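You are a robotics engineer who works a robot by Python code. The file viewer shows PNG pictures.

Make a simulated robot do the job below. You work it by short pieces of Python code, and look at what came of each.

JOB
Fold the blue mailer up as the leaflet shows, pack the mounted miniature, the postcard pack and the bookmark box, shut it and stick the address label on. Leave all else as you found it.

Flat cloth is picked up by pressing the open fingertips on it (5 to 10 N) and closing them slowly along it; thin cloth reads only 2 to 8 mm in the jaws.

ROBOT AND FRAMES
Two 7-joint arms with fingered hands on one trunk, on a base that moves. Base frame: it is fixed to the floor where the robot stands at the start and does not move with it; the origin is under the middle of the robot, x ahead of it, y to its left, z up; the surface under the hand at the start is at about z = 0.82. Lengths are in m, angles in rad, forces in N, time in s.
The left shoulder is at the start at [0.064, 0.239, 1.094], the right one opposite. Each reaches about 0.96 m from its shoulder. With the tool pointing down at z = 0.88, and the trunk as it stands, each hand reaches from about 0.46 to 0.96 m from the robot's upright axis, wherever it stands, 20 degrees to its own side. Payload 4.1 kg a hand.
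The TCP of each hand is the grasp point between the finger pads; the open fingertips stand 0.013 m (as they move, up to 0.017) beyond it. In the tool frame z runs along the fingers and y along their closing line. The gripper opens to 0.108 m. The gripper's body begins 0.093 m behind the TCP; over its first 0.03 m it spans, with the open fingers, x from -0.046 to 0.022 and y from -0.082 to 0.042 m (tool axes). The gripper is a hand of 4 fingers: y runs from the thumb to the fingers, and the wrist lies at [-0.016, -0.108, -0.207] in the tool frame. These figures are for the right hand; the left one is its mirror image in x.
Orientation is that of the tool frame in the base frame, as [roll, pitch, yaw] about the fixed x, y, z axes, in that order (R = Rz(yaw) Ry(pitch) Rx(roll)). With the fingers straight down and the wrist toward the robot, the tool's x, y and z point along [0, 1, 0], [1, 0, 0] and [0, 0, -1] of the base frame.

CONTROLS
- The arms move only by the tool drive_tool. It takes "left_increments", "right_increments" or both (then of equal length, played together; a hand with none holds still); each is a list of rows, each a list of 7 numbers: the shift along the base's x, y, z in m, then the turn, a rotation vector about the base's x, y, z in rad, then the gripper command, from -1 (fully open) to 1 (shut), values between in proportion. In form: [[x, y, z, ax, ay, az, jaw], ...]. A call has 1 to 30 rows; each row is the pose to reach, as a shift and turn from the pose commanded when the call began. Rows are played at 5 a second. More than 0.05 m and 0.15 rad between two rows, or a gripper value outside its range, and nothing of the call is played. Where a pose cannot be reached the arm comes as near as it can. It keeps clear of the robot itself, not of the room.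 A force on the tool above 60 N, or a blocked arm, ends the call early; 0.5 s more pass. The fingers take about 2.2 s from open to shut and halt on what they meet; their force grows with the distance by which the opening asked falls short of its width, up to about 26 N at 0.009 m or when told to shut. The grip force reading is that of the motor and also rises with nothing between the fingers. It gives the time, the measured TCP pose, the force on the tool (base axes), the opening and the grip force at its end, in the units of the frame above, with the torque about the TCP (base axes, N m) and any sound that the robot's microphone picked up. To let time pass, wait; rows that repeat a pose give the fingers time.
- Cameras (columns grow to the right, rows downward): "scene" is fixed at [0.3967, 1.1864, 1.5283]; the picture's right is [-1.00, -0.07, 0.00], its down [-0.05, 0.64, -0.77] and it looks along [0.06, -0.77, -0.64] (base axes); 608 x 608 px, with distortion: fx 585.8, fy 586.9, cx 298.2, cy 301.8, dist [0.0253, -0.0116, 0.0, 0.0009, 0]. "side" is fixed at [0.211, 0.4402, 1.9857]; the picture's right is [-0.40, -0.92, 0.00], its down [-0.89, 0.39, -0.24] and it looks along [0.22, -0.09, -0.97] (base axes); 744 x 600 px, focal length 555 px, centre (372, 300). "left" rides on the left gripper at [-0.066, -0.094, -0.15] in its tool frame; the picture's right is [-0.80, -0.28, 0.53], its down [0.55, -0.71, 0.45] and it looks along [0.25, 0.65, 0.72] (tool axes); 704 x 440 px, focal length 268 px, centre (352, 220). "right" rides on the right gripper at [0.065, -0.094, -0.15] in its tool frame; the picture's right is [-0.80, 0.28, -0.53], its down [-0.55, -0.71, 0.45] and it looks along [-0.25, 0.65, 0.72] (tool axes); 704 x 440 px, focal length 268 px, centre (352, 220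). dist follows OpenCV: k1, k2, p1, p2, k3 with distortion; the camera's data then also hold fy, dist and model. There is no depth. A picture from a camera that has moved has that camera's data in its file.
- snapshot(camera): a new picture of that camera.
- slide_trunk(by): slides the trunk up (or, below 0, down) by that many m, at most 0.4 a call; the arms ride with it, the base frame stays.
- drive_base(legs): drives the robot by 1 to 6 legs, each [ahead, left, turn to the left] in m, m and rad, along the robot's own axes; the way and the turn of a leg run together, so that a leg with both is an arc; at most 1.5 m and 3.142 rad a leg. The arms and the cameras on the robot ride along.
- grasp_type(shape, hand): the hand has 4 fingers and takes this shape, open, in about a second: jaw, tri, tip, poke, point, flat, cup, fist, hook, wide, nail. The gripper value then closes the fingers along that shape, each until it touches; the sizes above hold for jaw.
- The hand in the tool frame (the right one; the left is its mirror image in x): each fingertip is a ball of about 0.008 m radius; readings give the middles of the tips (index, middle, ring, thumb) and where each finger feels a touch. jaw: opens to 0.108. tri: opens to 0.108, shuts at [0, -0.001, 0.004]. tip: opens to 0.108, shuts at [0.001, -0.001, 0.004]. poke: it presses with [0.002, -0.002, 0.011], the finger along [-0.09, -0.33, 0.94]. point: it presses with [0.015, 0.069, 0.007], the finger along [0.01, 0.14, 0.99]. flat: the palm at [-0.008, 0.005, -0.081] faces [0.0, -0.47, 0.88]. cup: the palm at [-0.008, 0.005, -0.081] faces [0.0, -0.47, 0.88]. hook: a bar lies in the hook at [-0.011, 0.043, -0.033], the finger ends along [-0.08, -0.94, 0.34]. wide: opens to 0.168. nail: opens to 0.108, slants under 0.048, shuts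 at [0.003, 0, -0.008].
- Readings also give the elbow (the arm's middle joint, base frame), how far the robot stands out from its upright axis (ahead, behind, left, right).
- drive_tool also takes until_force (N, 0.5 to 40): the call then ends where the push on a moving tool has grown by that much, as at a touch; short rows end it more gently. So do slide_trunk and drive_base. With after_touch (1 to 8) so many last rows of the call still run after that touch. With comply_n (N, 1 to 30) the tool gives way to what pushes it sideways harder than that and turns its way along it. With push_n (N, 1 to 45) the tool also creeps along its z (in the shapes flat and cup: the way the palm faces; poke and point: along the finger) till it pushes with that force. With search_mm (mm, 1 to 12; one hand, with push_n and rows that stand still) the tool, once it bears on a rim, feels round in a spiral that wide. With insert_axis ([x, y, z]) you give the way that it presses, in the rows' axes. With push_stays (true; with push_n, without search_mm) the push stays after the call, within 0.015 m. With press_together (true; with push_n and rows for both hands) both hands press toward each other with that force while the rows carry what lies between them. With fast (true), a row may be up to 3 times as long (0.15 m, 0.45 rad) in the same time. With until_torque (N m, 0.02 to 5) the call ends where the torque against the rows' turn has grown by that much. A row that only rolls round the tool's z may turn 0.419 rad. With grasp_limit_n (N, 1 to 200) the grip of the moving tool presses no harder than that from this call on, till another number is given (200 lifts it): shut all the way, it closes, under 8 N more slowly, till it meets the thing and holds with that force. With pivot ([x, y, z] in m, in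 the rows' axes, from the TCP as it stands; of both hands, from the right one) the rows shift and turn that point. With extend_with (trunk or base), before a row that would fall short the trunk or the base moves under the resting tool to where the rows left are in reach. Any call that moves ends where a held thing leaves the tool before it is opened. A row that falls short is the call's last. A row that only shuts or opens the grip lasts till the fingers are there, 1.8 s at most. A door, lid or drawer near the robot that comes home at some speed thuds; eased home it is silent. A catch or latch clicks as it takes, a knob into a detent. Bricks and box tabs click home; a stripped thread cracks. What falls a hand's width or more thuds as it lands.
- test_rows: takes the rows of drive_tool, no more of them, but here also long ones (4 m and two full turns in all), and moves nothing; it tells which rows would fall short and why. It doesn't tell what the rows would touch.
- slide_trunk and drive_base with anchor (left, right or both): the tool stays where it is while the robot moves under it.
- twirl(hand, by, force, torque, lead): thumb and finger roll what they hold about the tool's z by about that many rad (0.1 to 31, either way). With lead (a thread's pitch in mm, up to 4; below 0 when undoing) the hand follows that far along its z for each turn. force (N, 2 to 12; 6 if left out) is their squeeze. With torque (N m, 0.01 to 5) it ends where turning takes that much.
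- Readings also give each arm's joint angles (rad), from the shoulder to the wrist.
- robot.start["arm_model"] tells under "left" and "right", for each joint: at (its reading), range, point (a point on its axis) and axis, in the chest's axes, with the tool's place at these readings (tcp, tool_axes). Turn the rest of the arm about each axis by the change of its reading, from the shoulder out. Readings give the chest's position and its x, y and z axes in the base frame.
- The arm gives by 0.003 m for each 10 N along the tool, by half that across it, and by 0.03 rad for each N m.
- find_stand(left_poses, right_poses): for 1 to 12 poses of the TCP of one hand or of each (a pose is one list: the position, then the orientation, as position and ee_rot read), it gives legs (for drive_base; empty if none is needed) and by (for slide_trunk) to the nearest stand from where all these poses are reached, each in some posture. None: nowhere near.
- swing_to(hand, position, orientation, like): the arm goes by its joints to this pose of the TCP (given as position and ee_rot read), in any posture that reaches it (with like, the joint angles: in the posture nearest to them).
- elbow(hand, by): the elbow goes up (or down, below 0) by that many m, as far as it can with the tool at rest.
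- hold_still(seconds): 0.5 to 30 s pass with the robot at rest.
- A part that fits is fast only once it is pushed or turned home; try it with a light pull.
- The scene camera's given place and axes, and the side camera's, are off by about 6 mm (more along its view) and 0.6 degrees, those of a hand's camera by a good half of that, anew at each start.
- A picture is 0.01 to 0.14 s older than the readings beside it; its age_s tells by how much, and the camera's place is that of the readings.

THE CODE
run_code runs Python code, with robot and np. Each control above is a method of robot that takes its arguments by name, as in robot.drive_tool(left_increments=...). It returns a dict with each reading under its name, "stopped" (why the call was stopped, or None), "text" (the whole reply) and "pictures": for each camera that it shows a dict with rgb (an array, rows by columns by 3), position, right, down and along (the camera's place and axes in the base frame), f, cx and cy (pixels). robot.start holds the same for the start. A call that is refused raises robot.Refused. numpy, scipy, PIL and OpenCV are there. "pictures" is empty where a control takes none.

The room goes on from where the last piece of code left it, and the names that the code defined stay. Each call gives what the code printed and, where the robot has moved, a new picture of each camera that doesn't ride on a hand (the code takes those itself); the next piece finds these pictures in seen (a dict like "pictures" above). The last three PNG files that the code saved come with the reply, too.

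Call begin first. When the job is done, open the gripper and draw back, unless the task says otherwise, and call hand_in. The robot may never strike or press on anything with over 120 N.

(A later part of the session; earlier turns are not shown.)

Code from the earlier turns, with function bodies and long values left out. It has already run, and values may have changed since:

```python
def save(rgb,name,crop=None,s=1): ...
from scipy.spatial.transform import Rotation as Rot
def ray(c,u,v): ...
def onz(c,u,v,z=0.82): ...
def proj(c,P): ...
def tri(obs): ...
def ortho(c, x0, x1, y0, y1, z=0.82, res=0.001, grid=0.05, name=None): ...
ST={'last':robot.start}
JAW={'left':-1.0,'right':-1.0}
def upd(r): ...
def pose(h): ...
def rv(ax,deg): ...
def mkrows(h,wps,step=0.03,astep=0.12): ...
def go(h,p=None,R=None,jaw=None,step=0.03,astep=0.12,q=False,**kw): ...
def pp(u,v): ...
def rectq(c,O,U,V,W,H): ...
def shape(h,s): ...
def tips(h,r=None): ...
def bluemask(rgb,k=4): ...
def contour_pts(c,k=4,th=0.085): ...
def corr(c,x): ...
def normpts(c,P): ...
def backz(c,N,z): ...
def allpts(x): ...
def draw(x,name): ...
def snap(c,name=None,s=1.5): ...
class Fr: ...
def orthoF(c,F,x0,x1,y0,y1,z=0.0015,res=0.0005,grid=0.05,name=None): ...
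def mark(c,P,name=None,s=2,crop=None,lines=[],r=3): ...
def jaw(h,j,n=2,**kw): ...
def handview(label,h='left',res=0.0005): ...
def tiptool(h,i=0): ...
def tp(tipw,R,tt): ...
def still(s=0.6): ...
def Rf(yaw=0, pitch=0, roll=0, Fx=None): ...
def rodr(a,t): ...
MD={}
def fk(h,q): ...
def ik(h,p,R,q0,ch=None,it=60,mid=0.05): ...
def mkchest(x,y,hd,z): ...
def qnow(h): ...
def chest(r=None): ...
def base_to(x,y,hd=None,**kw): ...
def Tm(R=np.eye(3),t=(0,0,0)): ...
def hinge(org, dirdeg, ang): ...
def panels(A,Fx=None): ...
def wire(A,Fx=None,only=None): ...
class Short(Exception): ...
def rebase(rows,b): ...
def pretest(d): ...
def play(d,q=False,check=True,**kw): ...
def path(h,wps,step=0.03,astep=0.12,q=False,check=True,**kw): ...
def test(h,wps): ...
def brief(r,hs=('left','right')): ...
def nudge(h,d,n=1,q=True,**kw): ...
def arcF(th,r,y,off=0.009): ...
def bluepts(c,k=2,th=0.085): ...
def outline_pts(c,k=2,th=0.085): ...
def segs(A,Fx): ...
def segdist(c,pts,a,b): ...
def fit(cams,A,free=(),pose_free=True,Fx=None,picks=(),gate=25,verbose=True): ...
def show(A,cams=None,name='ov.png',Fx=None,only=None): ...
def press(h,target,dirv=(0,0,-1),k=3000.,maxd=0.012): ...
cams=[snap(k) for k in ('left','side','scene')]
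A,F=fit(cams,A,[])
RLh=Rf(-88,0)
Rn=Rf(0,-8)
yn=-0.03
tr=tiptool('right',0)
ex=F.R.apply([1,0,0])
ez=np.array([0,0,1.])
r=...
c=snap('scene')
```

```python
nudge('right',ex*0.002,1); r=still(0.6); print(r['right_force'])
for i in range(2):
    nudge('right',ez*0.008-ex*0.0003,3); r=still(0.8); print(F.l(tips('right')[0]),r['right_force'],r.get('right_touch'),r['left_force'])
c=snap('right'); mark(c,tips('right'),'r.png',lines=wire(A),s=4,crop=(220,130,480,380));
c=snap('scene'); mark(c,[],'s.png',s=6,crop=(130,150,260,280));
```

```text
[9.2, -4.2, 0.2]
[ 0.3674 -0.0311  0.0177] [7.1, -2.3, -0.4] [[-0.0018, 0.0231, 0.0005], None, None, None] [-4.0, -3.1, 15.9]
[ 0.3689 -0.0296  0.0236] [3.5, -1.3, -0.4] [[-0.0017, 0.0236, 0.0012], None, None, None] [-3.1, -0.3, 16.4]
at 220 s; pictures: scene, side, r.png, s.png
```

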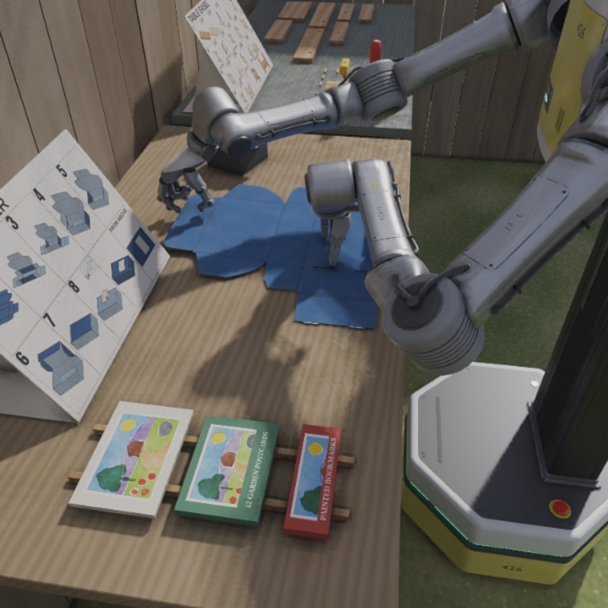

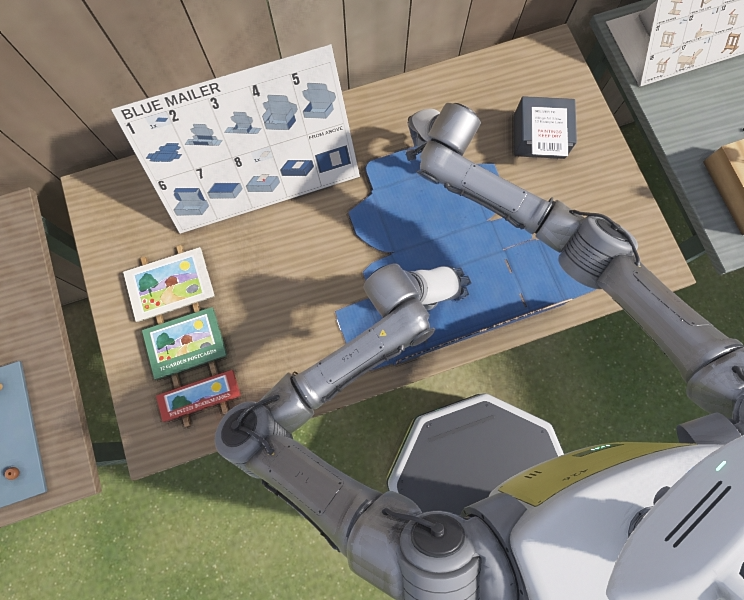

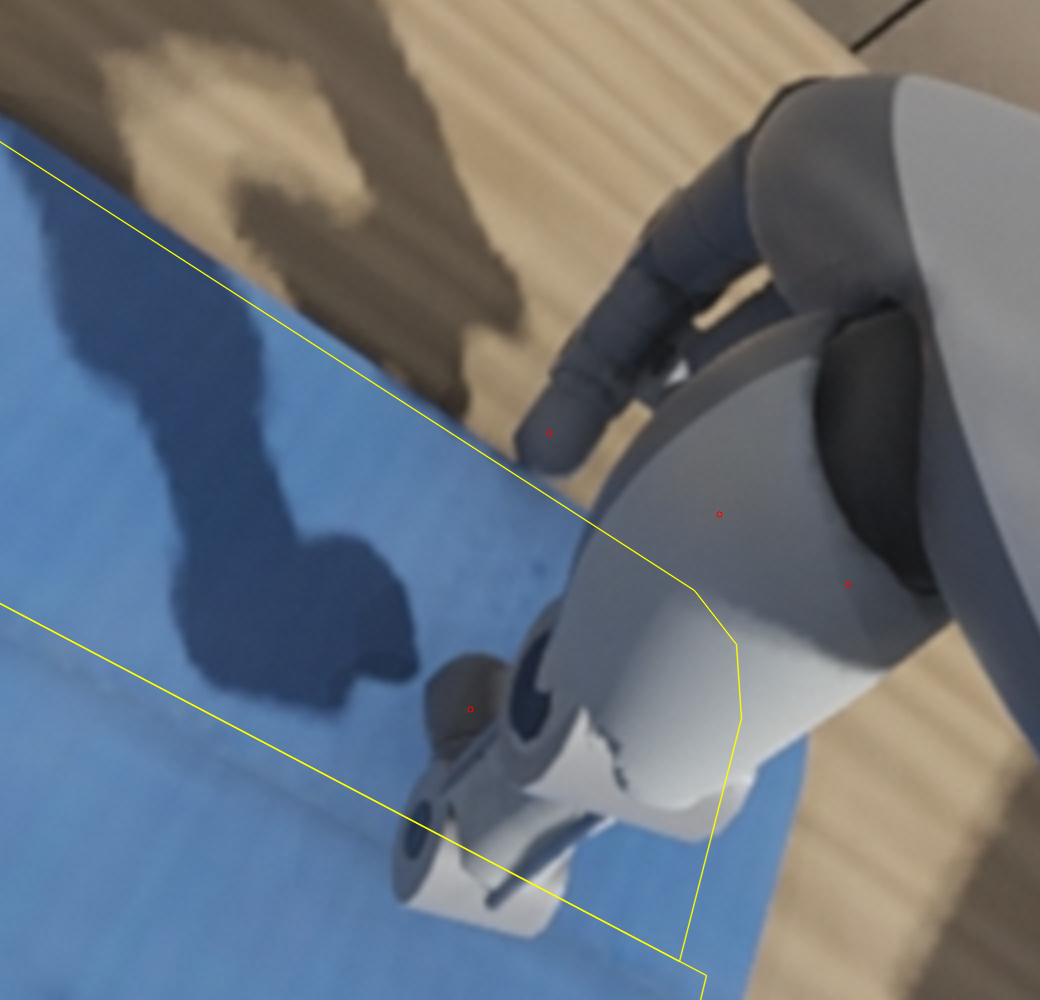

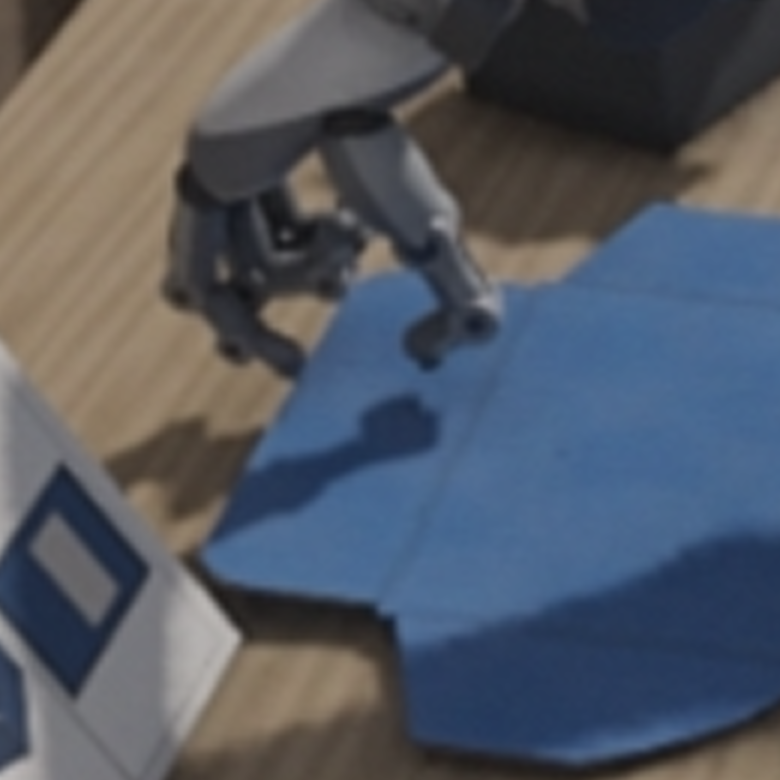

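```python
A['b']=2; A['lid']=1
cams=[snap(k) for k in ('left','right','side','scene')]; A,F=fit(cams,A,['b','lid'])
ex=F.R.apply([1,0,0]); ey=F.R.apply([0,1,0])
pk=np.array([0.001,0.022,0.0])
p,R=pose('right'); e=F.l(p+R.apply(pk)); print(e)
r0=np.hypot(e[0]-0.0775,e[2]); ph0=np.degrees(np.arctan2(e[2],e[0]-0.0775)); print(r0,ph0)
def chord(ph):
    a=min(ph/1.55,31.); l=np.radians(0.72*a); t=np.radians(0.25*a)
    return abs(0.0755+0.1495*np.exp(1j*l)+0.0675*np.exp(1j*(l+t)))
def wpB(ph,dr=0):
    rr=r0+chord(ph)-chord(ph0)+dr; R=Rf(0,-8+max(0,ph-5)*0.75)
    return (tp(F.w(0.0775+rr*np.cos(np.radians(ph)),e[1],rr*np.sin(np.radians(ph))),R,pk),R)
print(test('right',[wpB(ph) for ph in range(5,76,5)]))
for phs in ((5,8),(11,14),(17,20)):
    path('right',[wpB(ph,-0.001) for ph in phs],step=0.005,q=True); r=still(0.8); print(phs,r['right_force'],r.get('right_touch'),r['left_force'])
c=snap('right'); mark(c,tips('right'),'r.png',s=4,crop=(220,130,480,380));
```

```text
fit: o [0.3803 0.1403 0.82  ] deg -3.73 {'b': np.float64(-0.0), 'lid': np.float64(5.0)} median px 0.77 n [202, 194, 135, 170]
[ 0.3712 -0.0242  0.0159]
0.2940877465757855 3.1043204503003867
every row is in reach
True
(5, 8) [2.0, -0.2, -0.2] [[-0.0006, 0.0231, 0.0004], None, None, None] [-1.2, 0.4, 16.3]
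(11, 14) [-0.8, -0.6, -0.1] None [0.3, 1.6, 15.7]
(17, 20) [-0.1, -0.1, -0.1] None [-0.9, 0.4, 14.8]
at 228 s; pictures: scene, side, r.png
```

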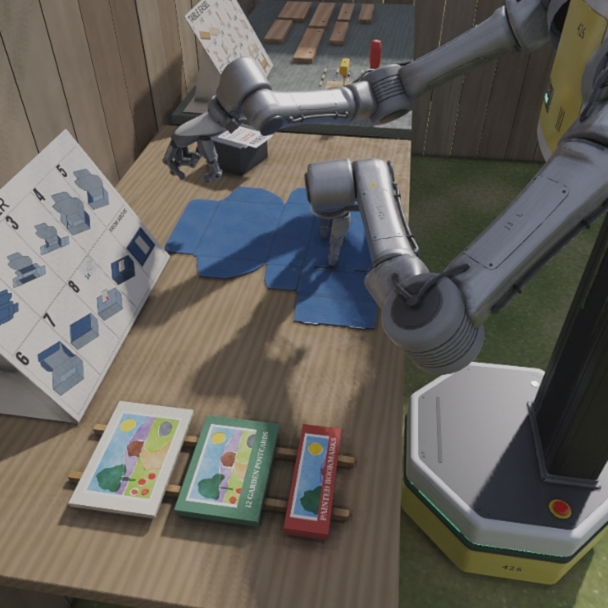

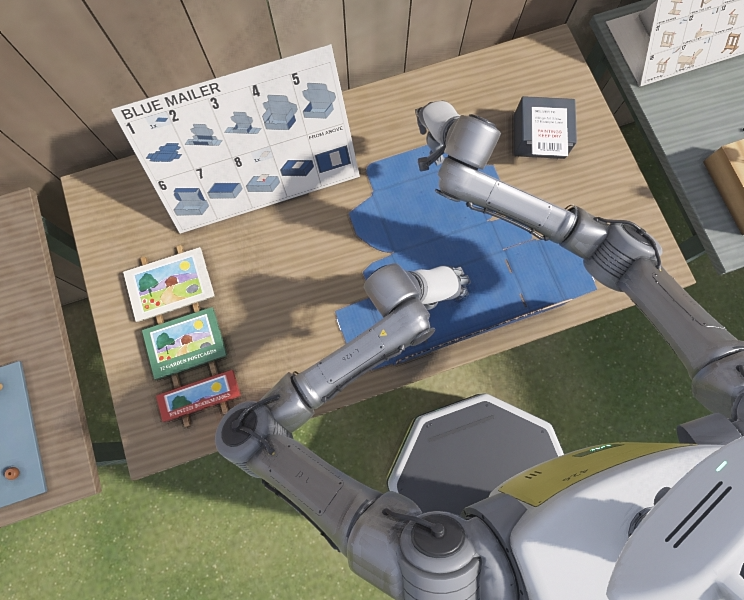

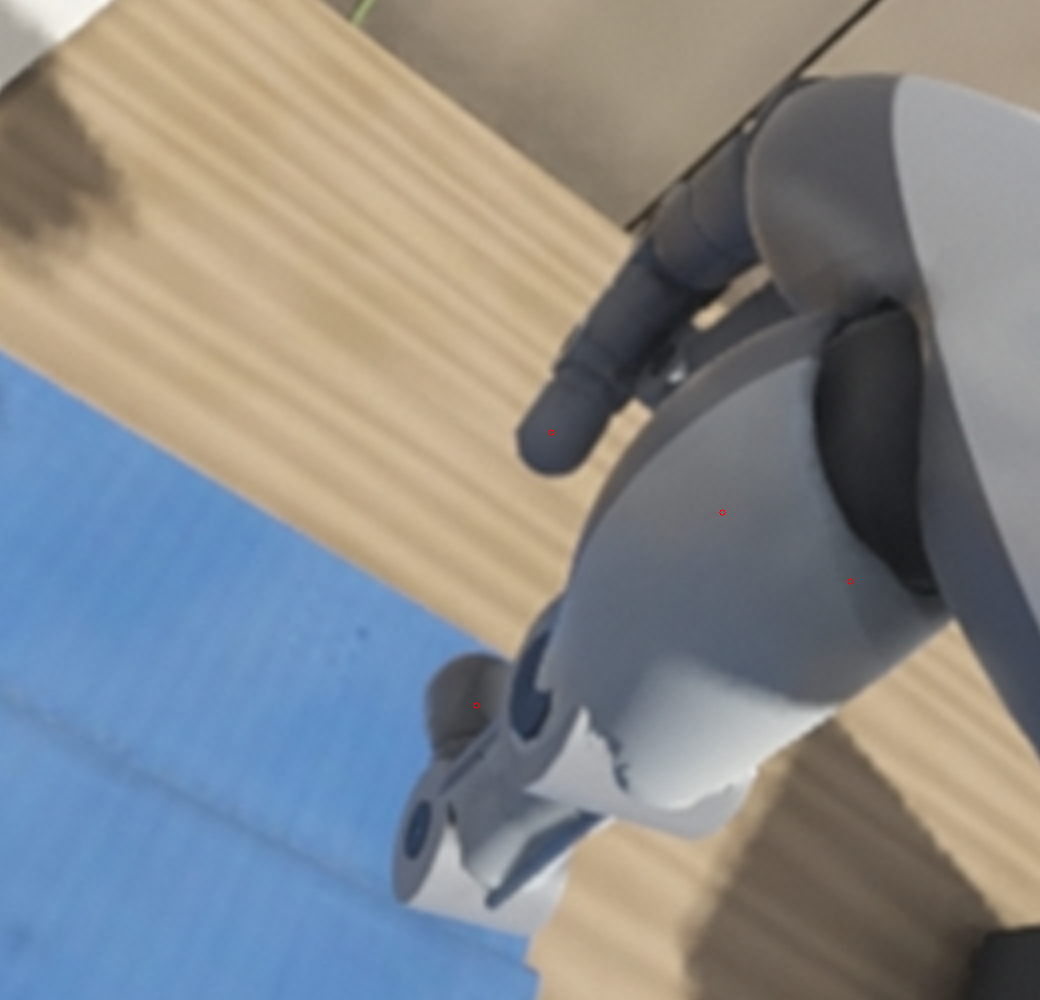

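```python
A['b']=0;A['lid']=0
go('right',tp(F.w(0.386,yn,0.035),Rf(0,-8),tr),Rf(0,-8),q=True); still()
cams=[snap(k) for k in ('left','right','side','scene')]; A,F=fit(cams,A,[])
ex=F.R.apply([1,0,0]); ey=F.R.apply([0,1,0]); Rn=Rf(0,-10)
go('right',tp(F.w(0.386,yn,0.013),Rn,tr),Rn,step=0.006,q=True); press('right',2.0,k=1500); print(F.l(tips('right')[0]))
for i in range(7):
    nudge('right',-ex*0.003,2); r=still(0.6); print(F.l(tips('right')[0]),r['right_force'],r.get('right_touch'),r['left_force'])
    if r['right_force'][0]>5: break
p,R=pose('right'); e=F.l(p+R.apply(pk)); print(e)
r0=np.hypot(e[0]-0.0775,e[2]); ph0=0
def wpB(ph,dr=0):
    rr=r0+chord(ph)-chord(ph0)+dr; R=Rf(0,-10+max(0,ph-5)*0.75)
    return (tp(F.w(0.0775+rr*np.cos(np.radians(ph)),e[1],rr*np.sin(np.radians(ph))),R,pk),R)
DR=lambda ph: -np.interp(ph,[0,10,25,50,80],[0.001,0.005,0.007,0.008,0.008])
for phs in ((1,2,4),(6,8),(11,14),(17,20)):
    path('right',[wpB(ph,DR(ph)) for ph in phs],step=0.005,q=True); r=still(0.8); print(phs,r['right_force'],r.get('right_touch'),r['left_force'])
    if not r.get('right_touch'): break
c=snap('right'); mark(c,tips('right'),'r.png',s=4,crop=(220,130,480,380));
```

```text
fit: o [0.3819 0.1401 0.82  ] deg -3.64 {} median px 0.94 n [281, 184, 153, 177]
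right press 1.6 N after 0.0077 ['right_touch: [[0.0039, 0.0247, 0.0005], -, -, -]']
[ 0.3847 -0.0311  0.0097]
[ 0.3849 -0.03    0.0087] [1.6, 0.6, 4.2] [[0.0044, 0.0255, 0.001], None, None, None] [-0.5, 0.6, 16.8]
[ 0.3792 -0.0316  0.0077] [-0.2, -0.2, 0.5] [[0.0039, 0.0242, 0.0005], None, None, None] [-0.9, 0.3, 15.9]
[ 0.3774 -0.0301  0.0089] [2.3, 0.5, 2.7] [[0.0042, 0.0251, 0.0012], None, None, None] [0.0, -0.1, 16.9]
[ 0.3767 -0.0312  0.0076] [5.1, -0.9, 4.6] [[0.0014, 0.0246, 0.0001], None, None, None] [-0.5, 0.8, 16.0]
[ 0.3696 -0.0301  0.0017]
(1, 2, 4) [9.6, -2.8, -0.5] [[-0.0038, 0.0249, -0.0011], None, None, None] [-3.6, -1.5, 17.3]
(6, 8) [13.6, -4.3, 0.7] [[-0.004, 0.0234, -0.0004], None, None, None] [-5.7, 1.2, 16.7]
(11, 14) [-0.6, -0.3, 0.0] None [-3.0, 1.1, 16.6]
at 252 s; pictures: scene, side, r.png
```

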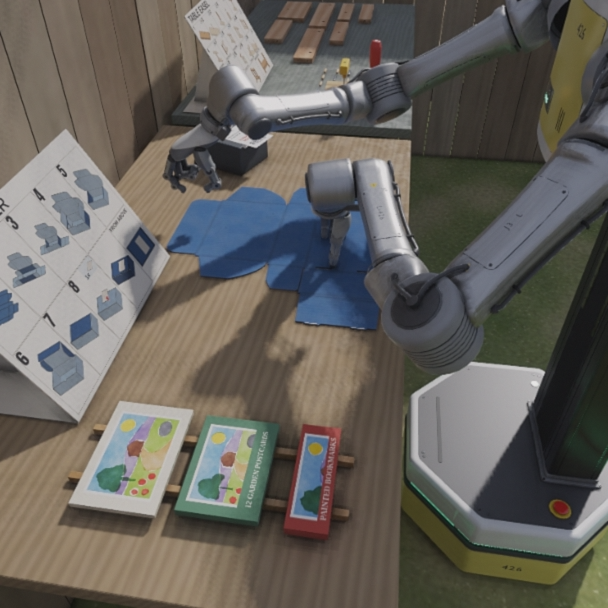

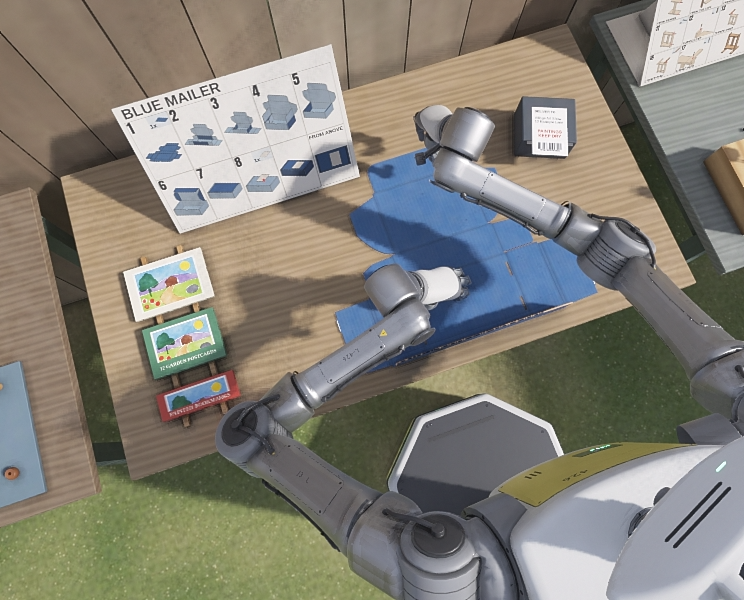

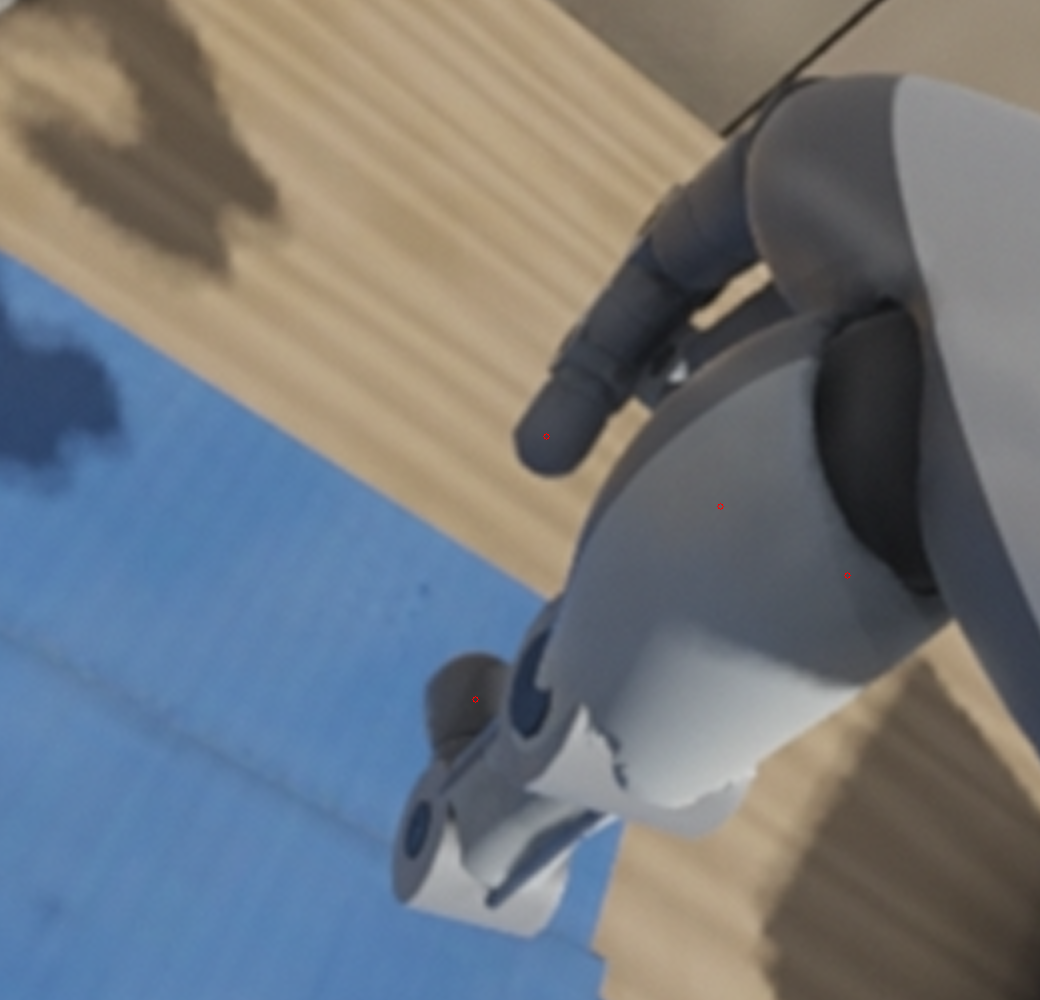

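```python
def lift(h,d=0.03):
    p0=pose(h)[0]
    for i in range(3):
        rem=p0[2]+d-pose(h)[0][2]
        if rem<0.003: break
        r=upd(robot.drive_tool(**{h+'_increments':[[0,0,float(rem*(k+1)/3),0,0,0,JAW[h]] for k in range(3)]}))
        if not r['stopped']: break
lift('left',0.04); go('left',F.w(0.0,0.08,0.12),q=True)
go('right',F.w(0.2,-0.12,0.18),Rf(10,0),q=True)
cams=[snap(k) for k in ('left','right','side','scene')]; A,F=fit(cams,A,[])
TB=Fr([0.3865,0.1383,0.82],-4.4)   # table frame: front edge at x=-0.1325
print('blank centre in table frame',TB.l(F.o))
for yw in (-15,-30):
  PL=[(F.w(0.0,0.06,0.015),Rf(yw,0)),(F.w(-0.13,0.06,0.015),Rf(yw,0)),(F.w(-0.13,0.06,0.015),rv('y',-13)*Rf(yw,0))]
  PR=[(F.w(0.25,-0.03,0.04),Rf(0,-10)),(F.w(0.15,-0.03,0.2),Rf(0,10)),(F.w(0.05,-0.03,0.26),Rf(0,20))]
  for z in (1.2,1.3):
    for bx in (-0.25,-0.2,-0.15):
        ch=mkchest(bx,0.2,-0.07,z)
        print(yw,z,bx,np.round([ik('left',p,R,qnow('left'),ch)[1] for p,R in PL],3),np.round([ik('right',p,R,qnow('right'),ch)[1] for p,R in PR],3))
```

```text
fit: o [0.3753 0.1436 0.82  ] deg -4.63 {} median px 0.42 n [274, 257, 239, 193]
blank centre in table frame [-0.0116  0.0045  0.    ]
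-15 1.2 -0.25 [0. 0. 0.] [0.029 0.    0.   ]
-15 1.2 -0.2 [0. 0. 0.] [0. 0. 0.]
-15 1.2 -0.15 [0. 0. 0.] [0. 0. 0.]
-15 1.3 -0.25 [0. 0. 0.] [0.064 0.    0.   ]
-15 1.3 -0.2 [0. 0. 0.] [0.001 0.    0.   ]
-15 1.3 -0.15 [0. 0. 0.] [0. 0. 0.]
-30 1.2 -0.25 [0. 0. 0.] [0.029 0.    0.   ]
-30 1.2 -0.2 [0. 0. 0.] [0. 0. 0.]
-30 1.2 -0.15 [0. 0. 0.] [0. 0. 0.]
-30 1.3 -0.25 [0. 0. 0.] [0.064 0.    0.   ]
-30 1.3 -0.2 [0. 0. 0.] [0.001 0.    0.   ]
-30 1.3 -0.15 [0. 0. 0.] [0. 0. 0.]
at 257 s; pictures: scene, side
```

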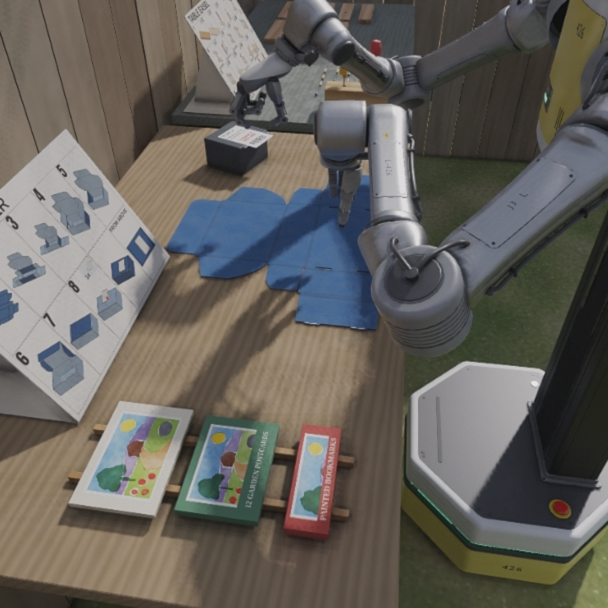

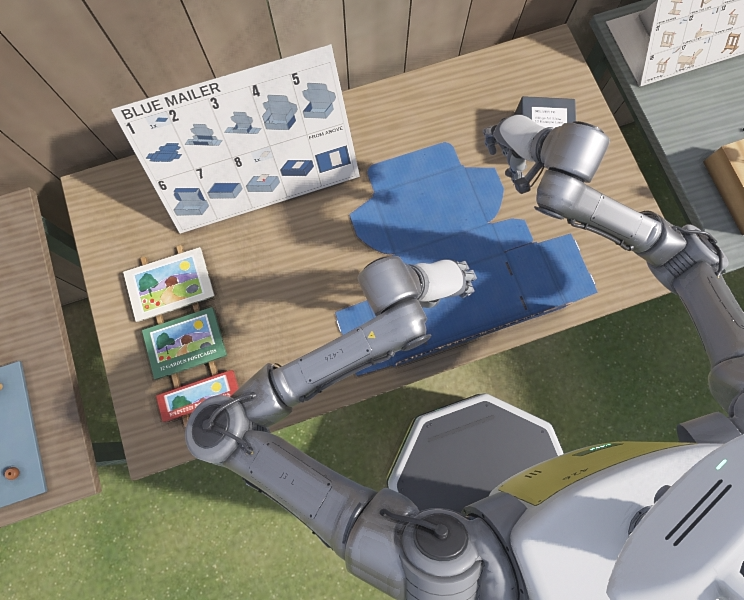

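```python
def follow(h,wps,ch,q0=None):
    q=qnow(h) if q0 is None else q0; es=[];qs=[];Ps=[]
    for p,R in wps:
        q,e,P=ik(h,p,R,q,ch); es.append(e);qs.append(q);Ps.append(P)
    return np.array(es),np.array(qs),np.array(Ps)
def margin(h,qs):
    rg=MD[h]['rng']; return np.minimum(qs-rg[:,0],rg[:,1]-qs).min()
def stands(PL,PR,zs=(1.15,1.25,1.35),bxs=(-0.3,-0.25,-0.2,-0.15,-0.1),bys=(0.1,0.2,0.3),hds=(-0.07,),top=8):
    out=[]
    for z in zs:
        for bx in bxs:
            for by in bys:
                for hd in hds:
                    ch=mkchest(bx,by,hd,z); e=0;m=9;el=9
                    for h,PP in (('left',PL),('right',PR)):
                        if not PP: continue
                        es,qs,Ps=follow(h,PP,ch); e=max(e,es.max()); m=min(m,margin(h,qs)); el=min(el,Ps[:,3,2].min())
                    out.append((round(e,3),-round(m,2),z,bx,by,hd,round(el,2)))
    out.sort()
    for o in out[:top]: print('err %.3f margin %.2f z %.2f x %.2f y %.2f hd %.2f elbow z %.2f'%(o[0],-o[1],*o[2:]))
tlf=np.array([0.0117,0.114,-0.022])
def arcB(th,r,y,off=0.010):
    t=np.radians(th); return F.w(0.0775+r*np.cos(t)+off*np.sin(t),y,0.001+r*np.sin(t)-off*np.cos(t))
Rs=Rf(-88,20)
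PL=[(tp(F.w(0.165,0.2,0.03),Rs,tlf),Rs),(tp(F.w(0.165,0.09,0.03),Rs,tlf),Rs)]+[(tp(arcB(t,0.15,0.08),Rf(-92,25),tlf),Rf(-92,25)) for t in (45,90,130)]
PR=[(F.w(-0.0775,-0.03,0.045),Rf(0,0)),(F.w(-0.0775,-0.03,0.2),Rf(0,-10)),(F.w(0.0,-0.03,0.015),Rf(85,0)),(F.w(0.0,-0.24,0.015),Rf(20,0))]
import time; t0=time.time(); stands(PL,PR); print(time.time()-t0)
```

```text
err 0.000 margin 0.13 z 1.15 x -0.15 y 0.10 hd -0.07 elbow z 0.98
err 0.000 margin 0.12 z 1.15 x -0.20 y 0.20 hd -0.07 elbow z 0.94
err 0.000 margin 0.06 z 1.15 x -0.20 y 0.30 hd -0.07 elbow z 0.90
err 0.000 margin 0.03 z 1.15 x -0.10 y 0.10 hd -0.07 elbow z 0.98
err 0.002 margin 0.03 z 1.35 x -0.10 y 0.20 hd -0.07 elbow z 0.97
err 0.005 margin 0.03 z 1.25 x -0.15 y 0.20 hd -0.07 elbow z 0.90
err 0.007 margin 0.03 z 1.15 x -0.15 y 0.20 hd -0.07 elbow z 0.98
err 0.026 margin 0.03 z 1.35 x -0.10 y 0.30 hd -0.07 elbow z 1.01
3.0507962703704834
at 257 s; pictures: none, as the robot has not moved
```

```python
go('left',F.w(0.1,0.32,0.22),Rf(-70,10),q=True); go('right',F.w(0.12,-0.08,0.22),Rf(0,0),q=True)
base_to(-0.18,0.17); r=upd(robot.slide_trunk(by=-0.07)); brief(r); print(chest()[0])
shape('left','flat'); shape('right','jaw'); jaw('right',0.2); still()
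tlf=tiptool('left',1); print(tlf)
cams=[snap(k) for k in ('left','right','side','scene')]; A,F=fit(cams,A,['f'])
Rs=Rf(-88,20)
test('left',[(tp(F.w(0.165,0.22,0.10),Rs,tlf),Rs),(tp(F.w(0.165,0.21,0.03),Rs,tlf),Rs),(tp(F.w(0.165,0.09,0.03),Rs,tlf),Rs)]+[(tp(arcB(t,0.12,0.08),Rf(-92,25),tlf),Rf(-92,25)) for t in (45,90,130)])
test('right',[(F.w(-0.0775,-0.03,0.11),Rf(0,0)),(F.w(-0.0775,-0.03,0.045),Rf(0,0)),(F.w(-0.0775,-0.03,0.2),Rf(0,-15))])
```

```text
base [-0.1796, 0.1713, -0.074] None
t=264.1 stopped=None
 left pF=[0.0058 0.2823 0.1504] F=[-0.7, 0.1, -0.6] T=[-0.01, 0.04, 0.05] gap=0.0771 ff=0.1 q=[ 0.6   1.35 -0.44  2.05  1.92 -1.02 -0.56]
 right pF=[ 0.0234 -0.1176  0.1517] F=[0.2, -0.4, -0.6] T=[0.01, 0.0, -0.03] gap=0.0377 ff=0.1 q=[ 0.84  0.56 -0.72  2.28  0.53 -2.    1.21]
[-0.1733  0.1721  1.1678]
left flat tips [[-0.0133, 0.1012, -0.0245], [0.0117, 0.1121, -0.0193], [0.0339, 0.0977, -0.0186], [-0.0132, 0.0488, -0.0249]] gap 0.1036
right jaw tips [[0.008, 0.0582, 0.0046], [-0.0103, 0.0574, 0.004], [-0.0273, 0.0566, 0.0009], [-0.0067, -0.0607, 0.0018]] gap 0.1025
[ 0.012   0.115  -0.0203]
fit: o [0.3753 0.1453 0.82  ] deg -4.85 {'f': np.float64(89.6)} median px 0.42 n [274, 350, 181, 234]
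every row is in reach
every row is in reach
at 269 s; pictures: scene, side
```

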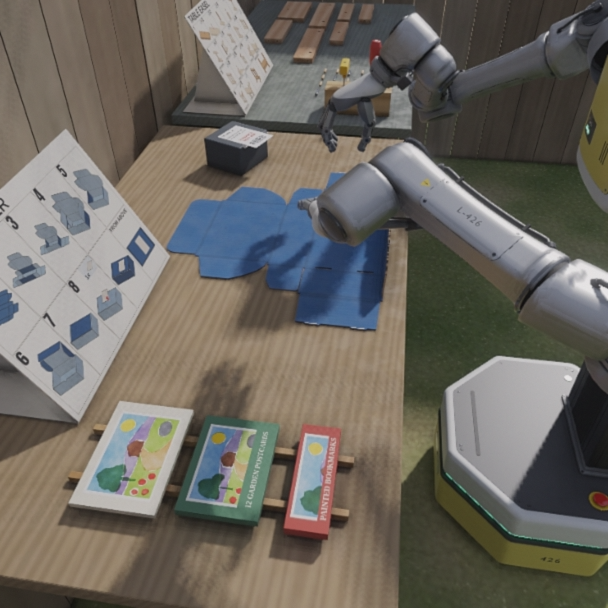

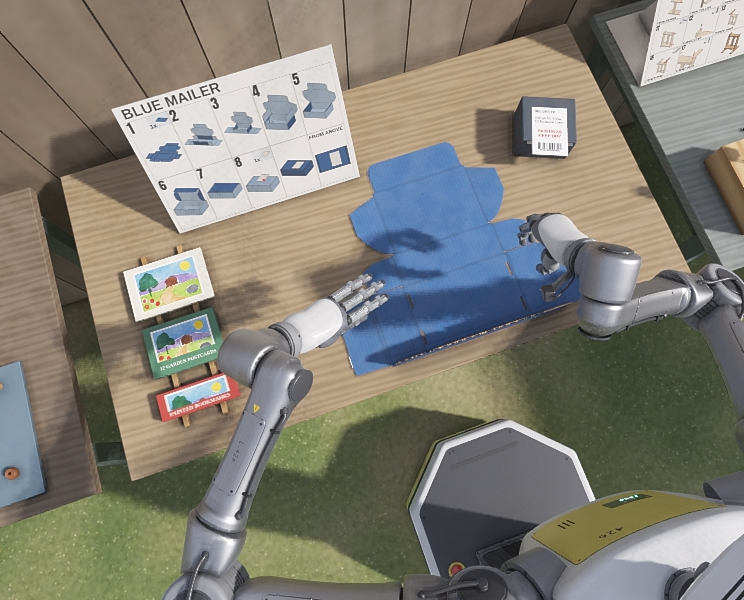

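```python
path('left',[(tp(F.w(0.165,0.22,0.10),Rs,tlf),Rs),(tp(F.w(0.165,0.215,0.032),Rs,tlf),Rs)]); print(F.l(tips('left')),ST['last']['left_elbow'])
path('right',[(F.w(-0.0775,-0.025,0.115),Rf(0,0)),(F.w(-0.0775,-0.025,0.045),Rf(0,0))],step=0.015)
r=jaw('right',1.0,3,grasp_limit_n=10); r=still(); brief(r); print(F.l(tips('right')))
show(A)
```

```text
t=272.0 stopped=None
 left pF=[ 0.1517  0.3133 -0.0247] F=[-0.4, 0.3, 0.0] T=[-0.05, -0.03, 0.01] gap=0.1036 ff=0.0 q=[ 0.92  0.73 -0.49  0.73  1.93 -1.56 -1.59]
[[0.1412 0.2249 0.0369]
 [0.1669 0.2125 0.0336]
 [0.1891 0.2241 0.037 ]
 [0.1392 0.2741 0.0215]] [0.2416, 0.5724, 1.0349]
t=275.5 stopped=None
 right pF=[-0.0762 -0.0232  0.0457] F=[-0.2, 0.1, 0.7] T=[-0.02, 0.04, 0.01] gap=0.0434 ff=0.3 q=[ 1.23  0.61 -1.57  2.4   0.55 -1.78  2.03]
t=278.8 stopped=None
 left pF=[ 0.1516  0.3136 -0.0249] F=[0.7, -0.4, 0.2] T=[0.03, -0.02, -0.02] gap=0.1036 ff=0.0 q=[ 0.93  0.74 -0.53  0.73  1.97 -1.55 -1.59]
 right pF=[-0.0764 -0.0235  0.0455] F=[-0.4, 0.6, 0.6] T=[-0.03, -0.04, 0.07] gap=0.0003 ff=10.0 q=[ 1.23  0.61 -1.57  2.4   0.55 -1.78  2.03]
  | right_touch: [[0.0089, -0.0019, 0.0034], [-0.0088, -0.0026, 0.0042], [-0.0266, -0.0033, 0.002], [0.0012, -0.0051, 0.0018]]
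[[-0.0722 -0.0157  0.041 ]
 [-0.0724 -0.0329  0.0416]
 [-0.073  -0.0503  0.0442]
 [-0.0875 -0.0226  0.0427]]
at 279 s; pictures: scene, side, ov.png
```

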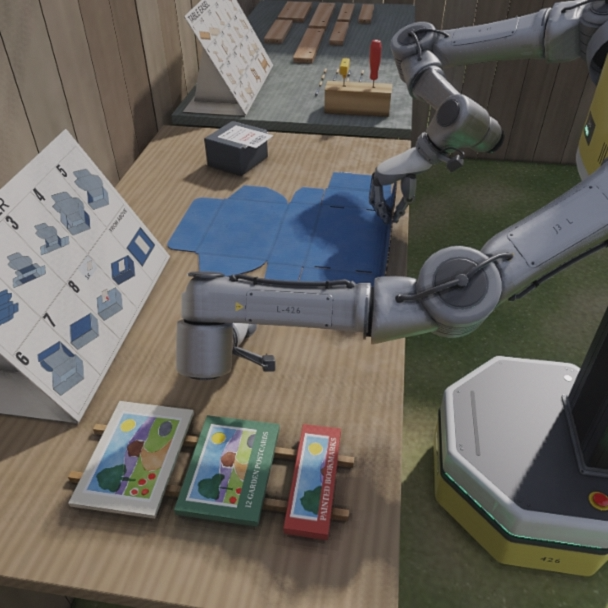

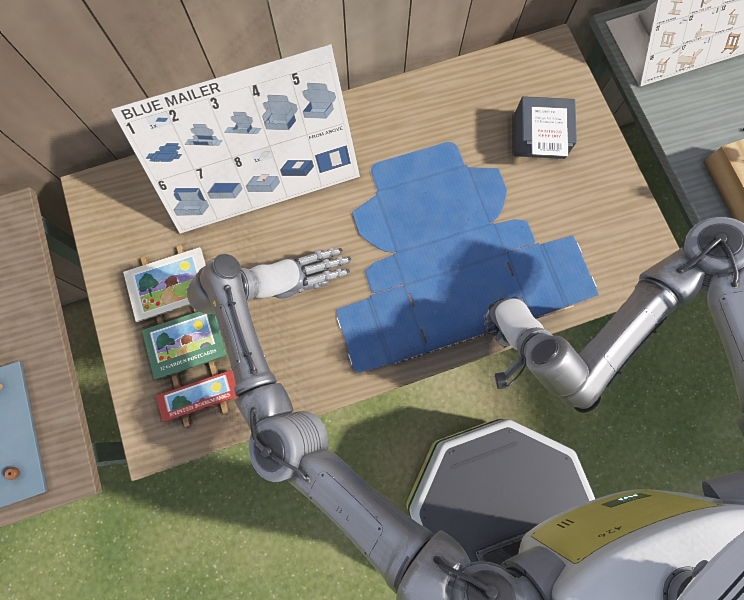

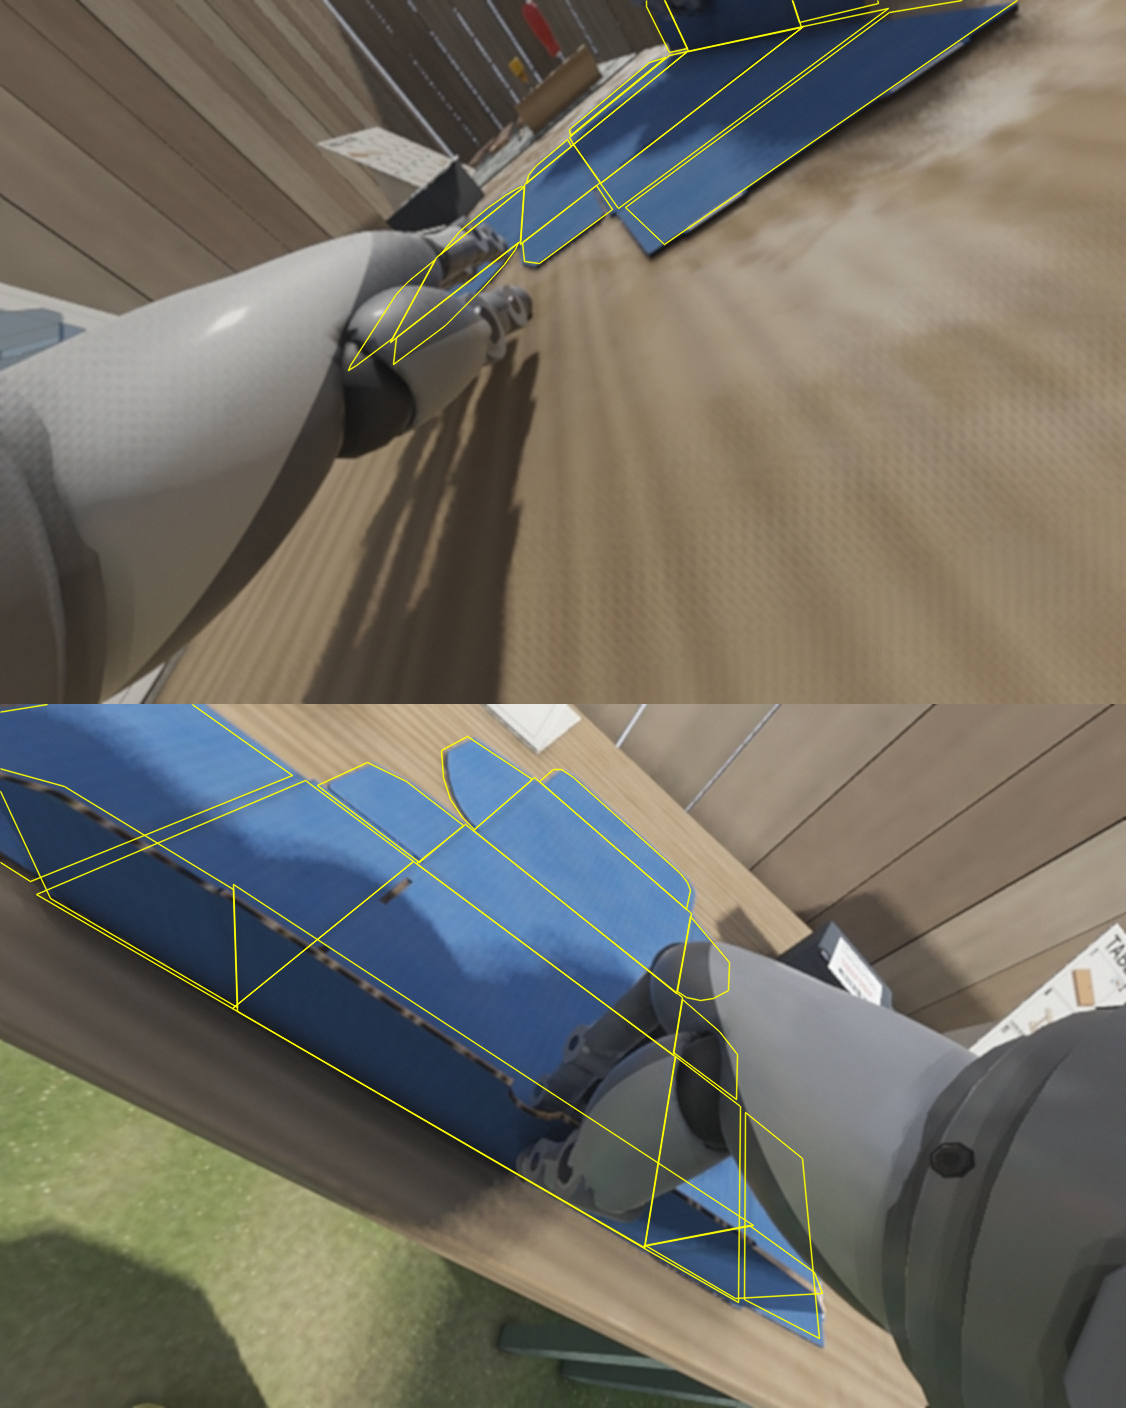

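```python
pG,RG=pose('right'); piv=F.w(0.370,0,0)
def tiltw(a):
    Q=Rot.from_rotvec(F.R.apply([0,1,0])*np.radians(a)); return (piv+Q.apply(pG-piv),Q*RG)
path('right',[tiltw(a) for a in (3,6,10,14,17,20)],step=0.012); r=still(1.0); brief(r)
snap('left','l.png'); snap('right','r.png');
```

```text
t=282.1 stopped=None
 right pF=[-0.0353 -0.0238  0.1963] F=[-0.6, -0.4, -0.3] T=[0.0, -0.01, 0.01] gap=0.0009 ff=10.2 q=[ 1.46  0.71 -1.12  2.19  1.36 -1.72  1.74]
  | right_touch: [[0.0084, -0.0009, 0.0038], [-0.0099, -0.0019, 0.0034], [-0.0269, -0.0037, 0.0009], [0.0006, -0.0051, 0.0028]]
t=283.1 stopped=None
 left pF=[ 0.1518  0.3137 -0.0249] F=[0.3, 0.3, -0.3] T=[-0.02, 0.03, -0.03] gap=0.1036 ff=0.1 q=[ 0.92  0.74 -0.52  0.73  1.96 -1.55 -1.59]
 right pF=[-0.0352 -0.0239  0.1962] F=[-0.1, -0.1, -1.2] T=[0.0, -0.04, 0.03] gap=0.0009 ff=10.1 q=[ 1.46  0.71 -1.12  2.19  1.36 -1.72  1.74]
  | right_touch: [[0.0086, -0.0009, 0.0046], [-0.0098, -0.0027, 0.004], [-0.0274, -0.0037, 0.0007], [0.0002, -0.0051, 0.0018]]
at 283 s; pictures: scene, side, l.png, r.png
```

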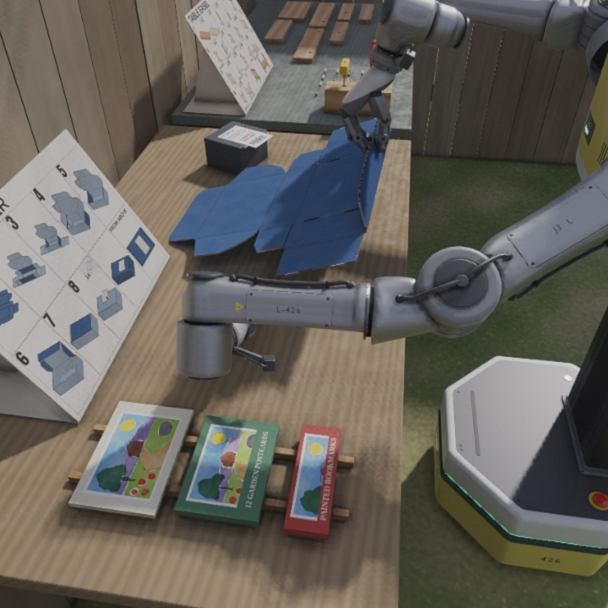

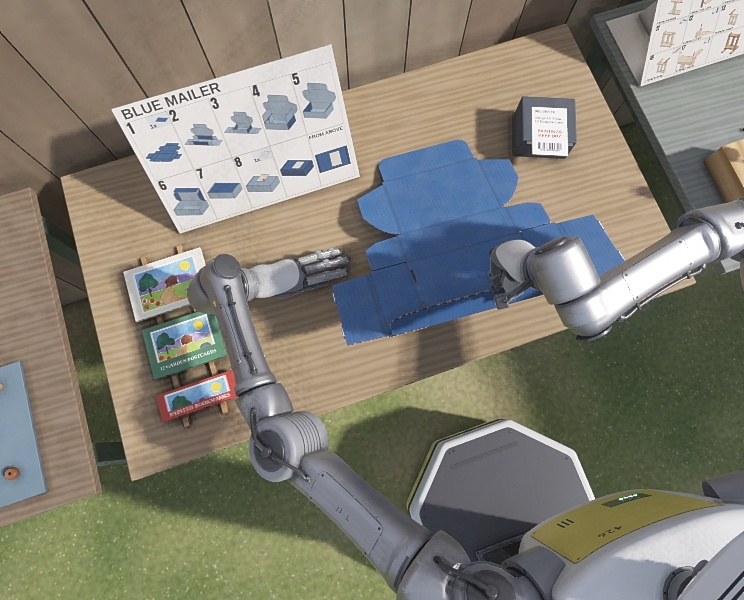

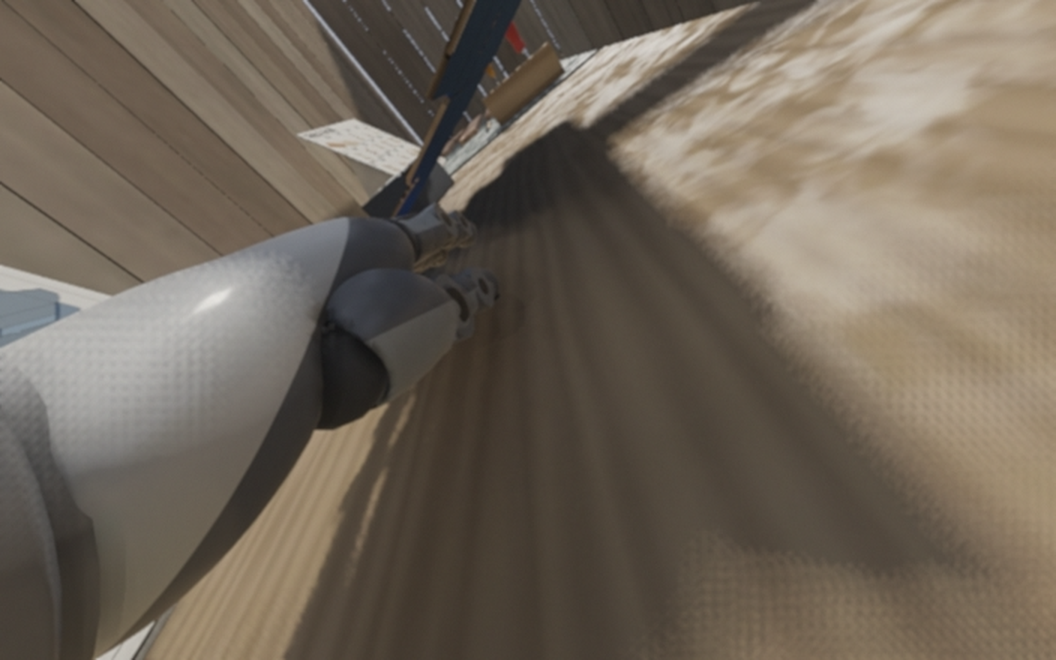

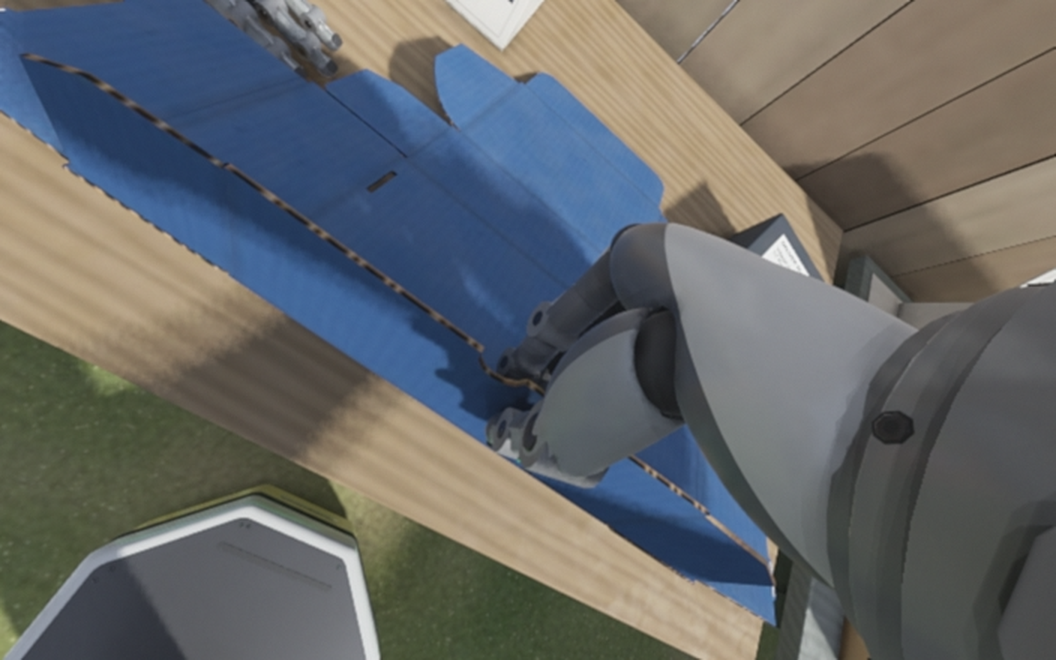

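```python
path('left',[(tp(F.w(0.176,0.21,0.027),Rs,tlf),Rs),(tp(F.w(0.176,0.08,0.027),Rs,tlf),Rs)],step=0.012); r=still(); print(F.l(tips('left')),r.get('left_touch'))
snap('right','r0.png')
pN,RN=pose('right')
path('right',[tiltw(14),tiltw(9),(pG+[0,0,0.03],Rf(0,3)),(pG+[0.002,0,0.002],Rf(0,7))],step=0.01); r=still(1.0); brief(r)
snap('left','l.png'); snap('right','r.png');
```

```text
t=286.1 stopped=None
 left pF=[ 0.157   0.1818 -0.0315] F=[0.8, 0.3, 0.1] T=[0.0, -0.01, 0.0] gap=0.1036 ff=0.1 q=[ 0.87  0.66 -0.59  1.06  1.91 -1.32 -1.33]
  | right_touch: [[0.0085, -0.0004, 0.0042], [-0.0104, -0.0027, 0.004], [-0.0266, -0.0042, 0.0014], [0.0006, -0.0049, 0.0022]]
[[0.1465 0.0937 0.0302]
 [0.1722 0.0813 0.0269]
 [0.1945 0.0928 0.0303]
 [0.1445 0.1428 0.0147]] None
t=290.8 stopped=None
 right pF=[-0.0744 -0.0238  0.0489] F=[0.0, 0.8, 1.4] T=[-0.06, 0.01, 0.02] gap=0.0002 ff=9.9 q=[ 1.23  0.58 -1.64  2.41  0.41 -1.84  2.07]
  | left_touch: [[-0.0149, 0.0629, -0.0745], -, -, -]
  | right_touch: [[0.0094, -0.0008, 0.0056], [-0.009, -0.0025, 0.0038], [-0.0268, -0.0049, -0.0001], [0.0005, -0.0051, 0.0017]]
t=291.8 stopped=None
 left pF=[ 0.157   0.182  -0.0318] F=[0.1, 0.4, -0.4] T=[0.0, -0.01, 0.01] gap=0.1036 ff=0.0 q=[ 0.87  0.66 -0.6   1.05  1.92 -1.31 -1.34]
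 right pF=[-0.0743 -0.0241  0.0488] F=[-1.0, 0.6, 1.6] T=[-0.03, -0.04, -0.03] gap=0.0011 ff=10.3 q=[ 1.23  0.58 -1.64  2.41  0.41 -1.84  2.07]
  | left_touch: [[-0.0144, 0.0745, -0.0684], -, -, -]
  | right_touch: [[0.009, -0.0012, 0.0057], [-0.0089, -0.0015, 0.005], -, [-0.0005, -0.0044, 0.0021]]
at 292 s; pictures: scene, side, r0.png, l.png, r.png
```

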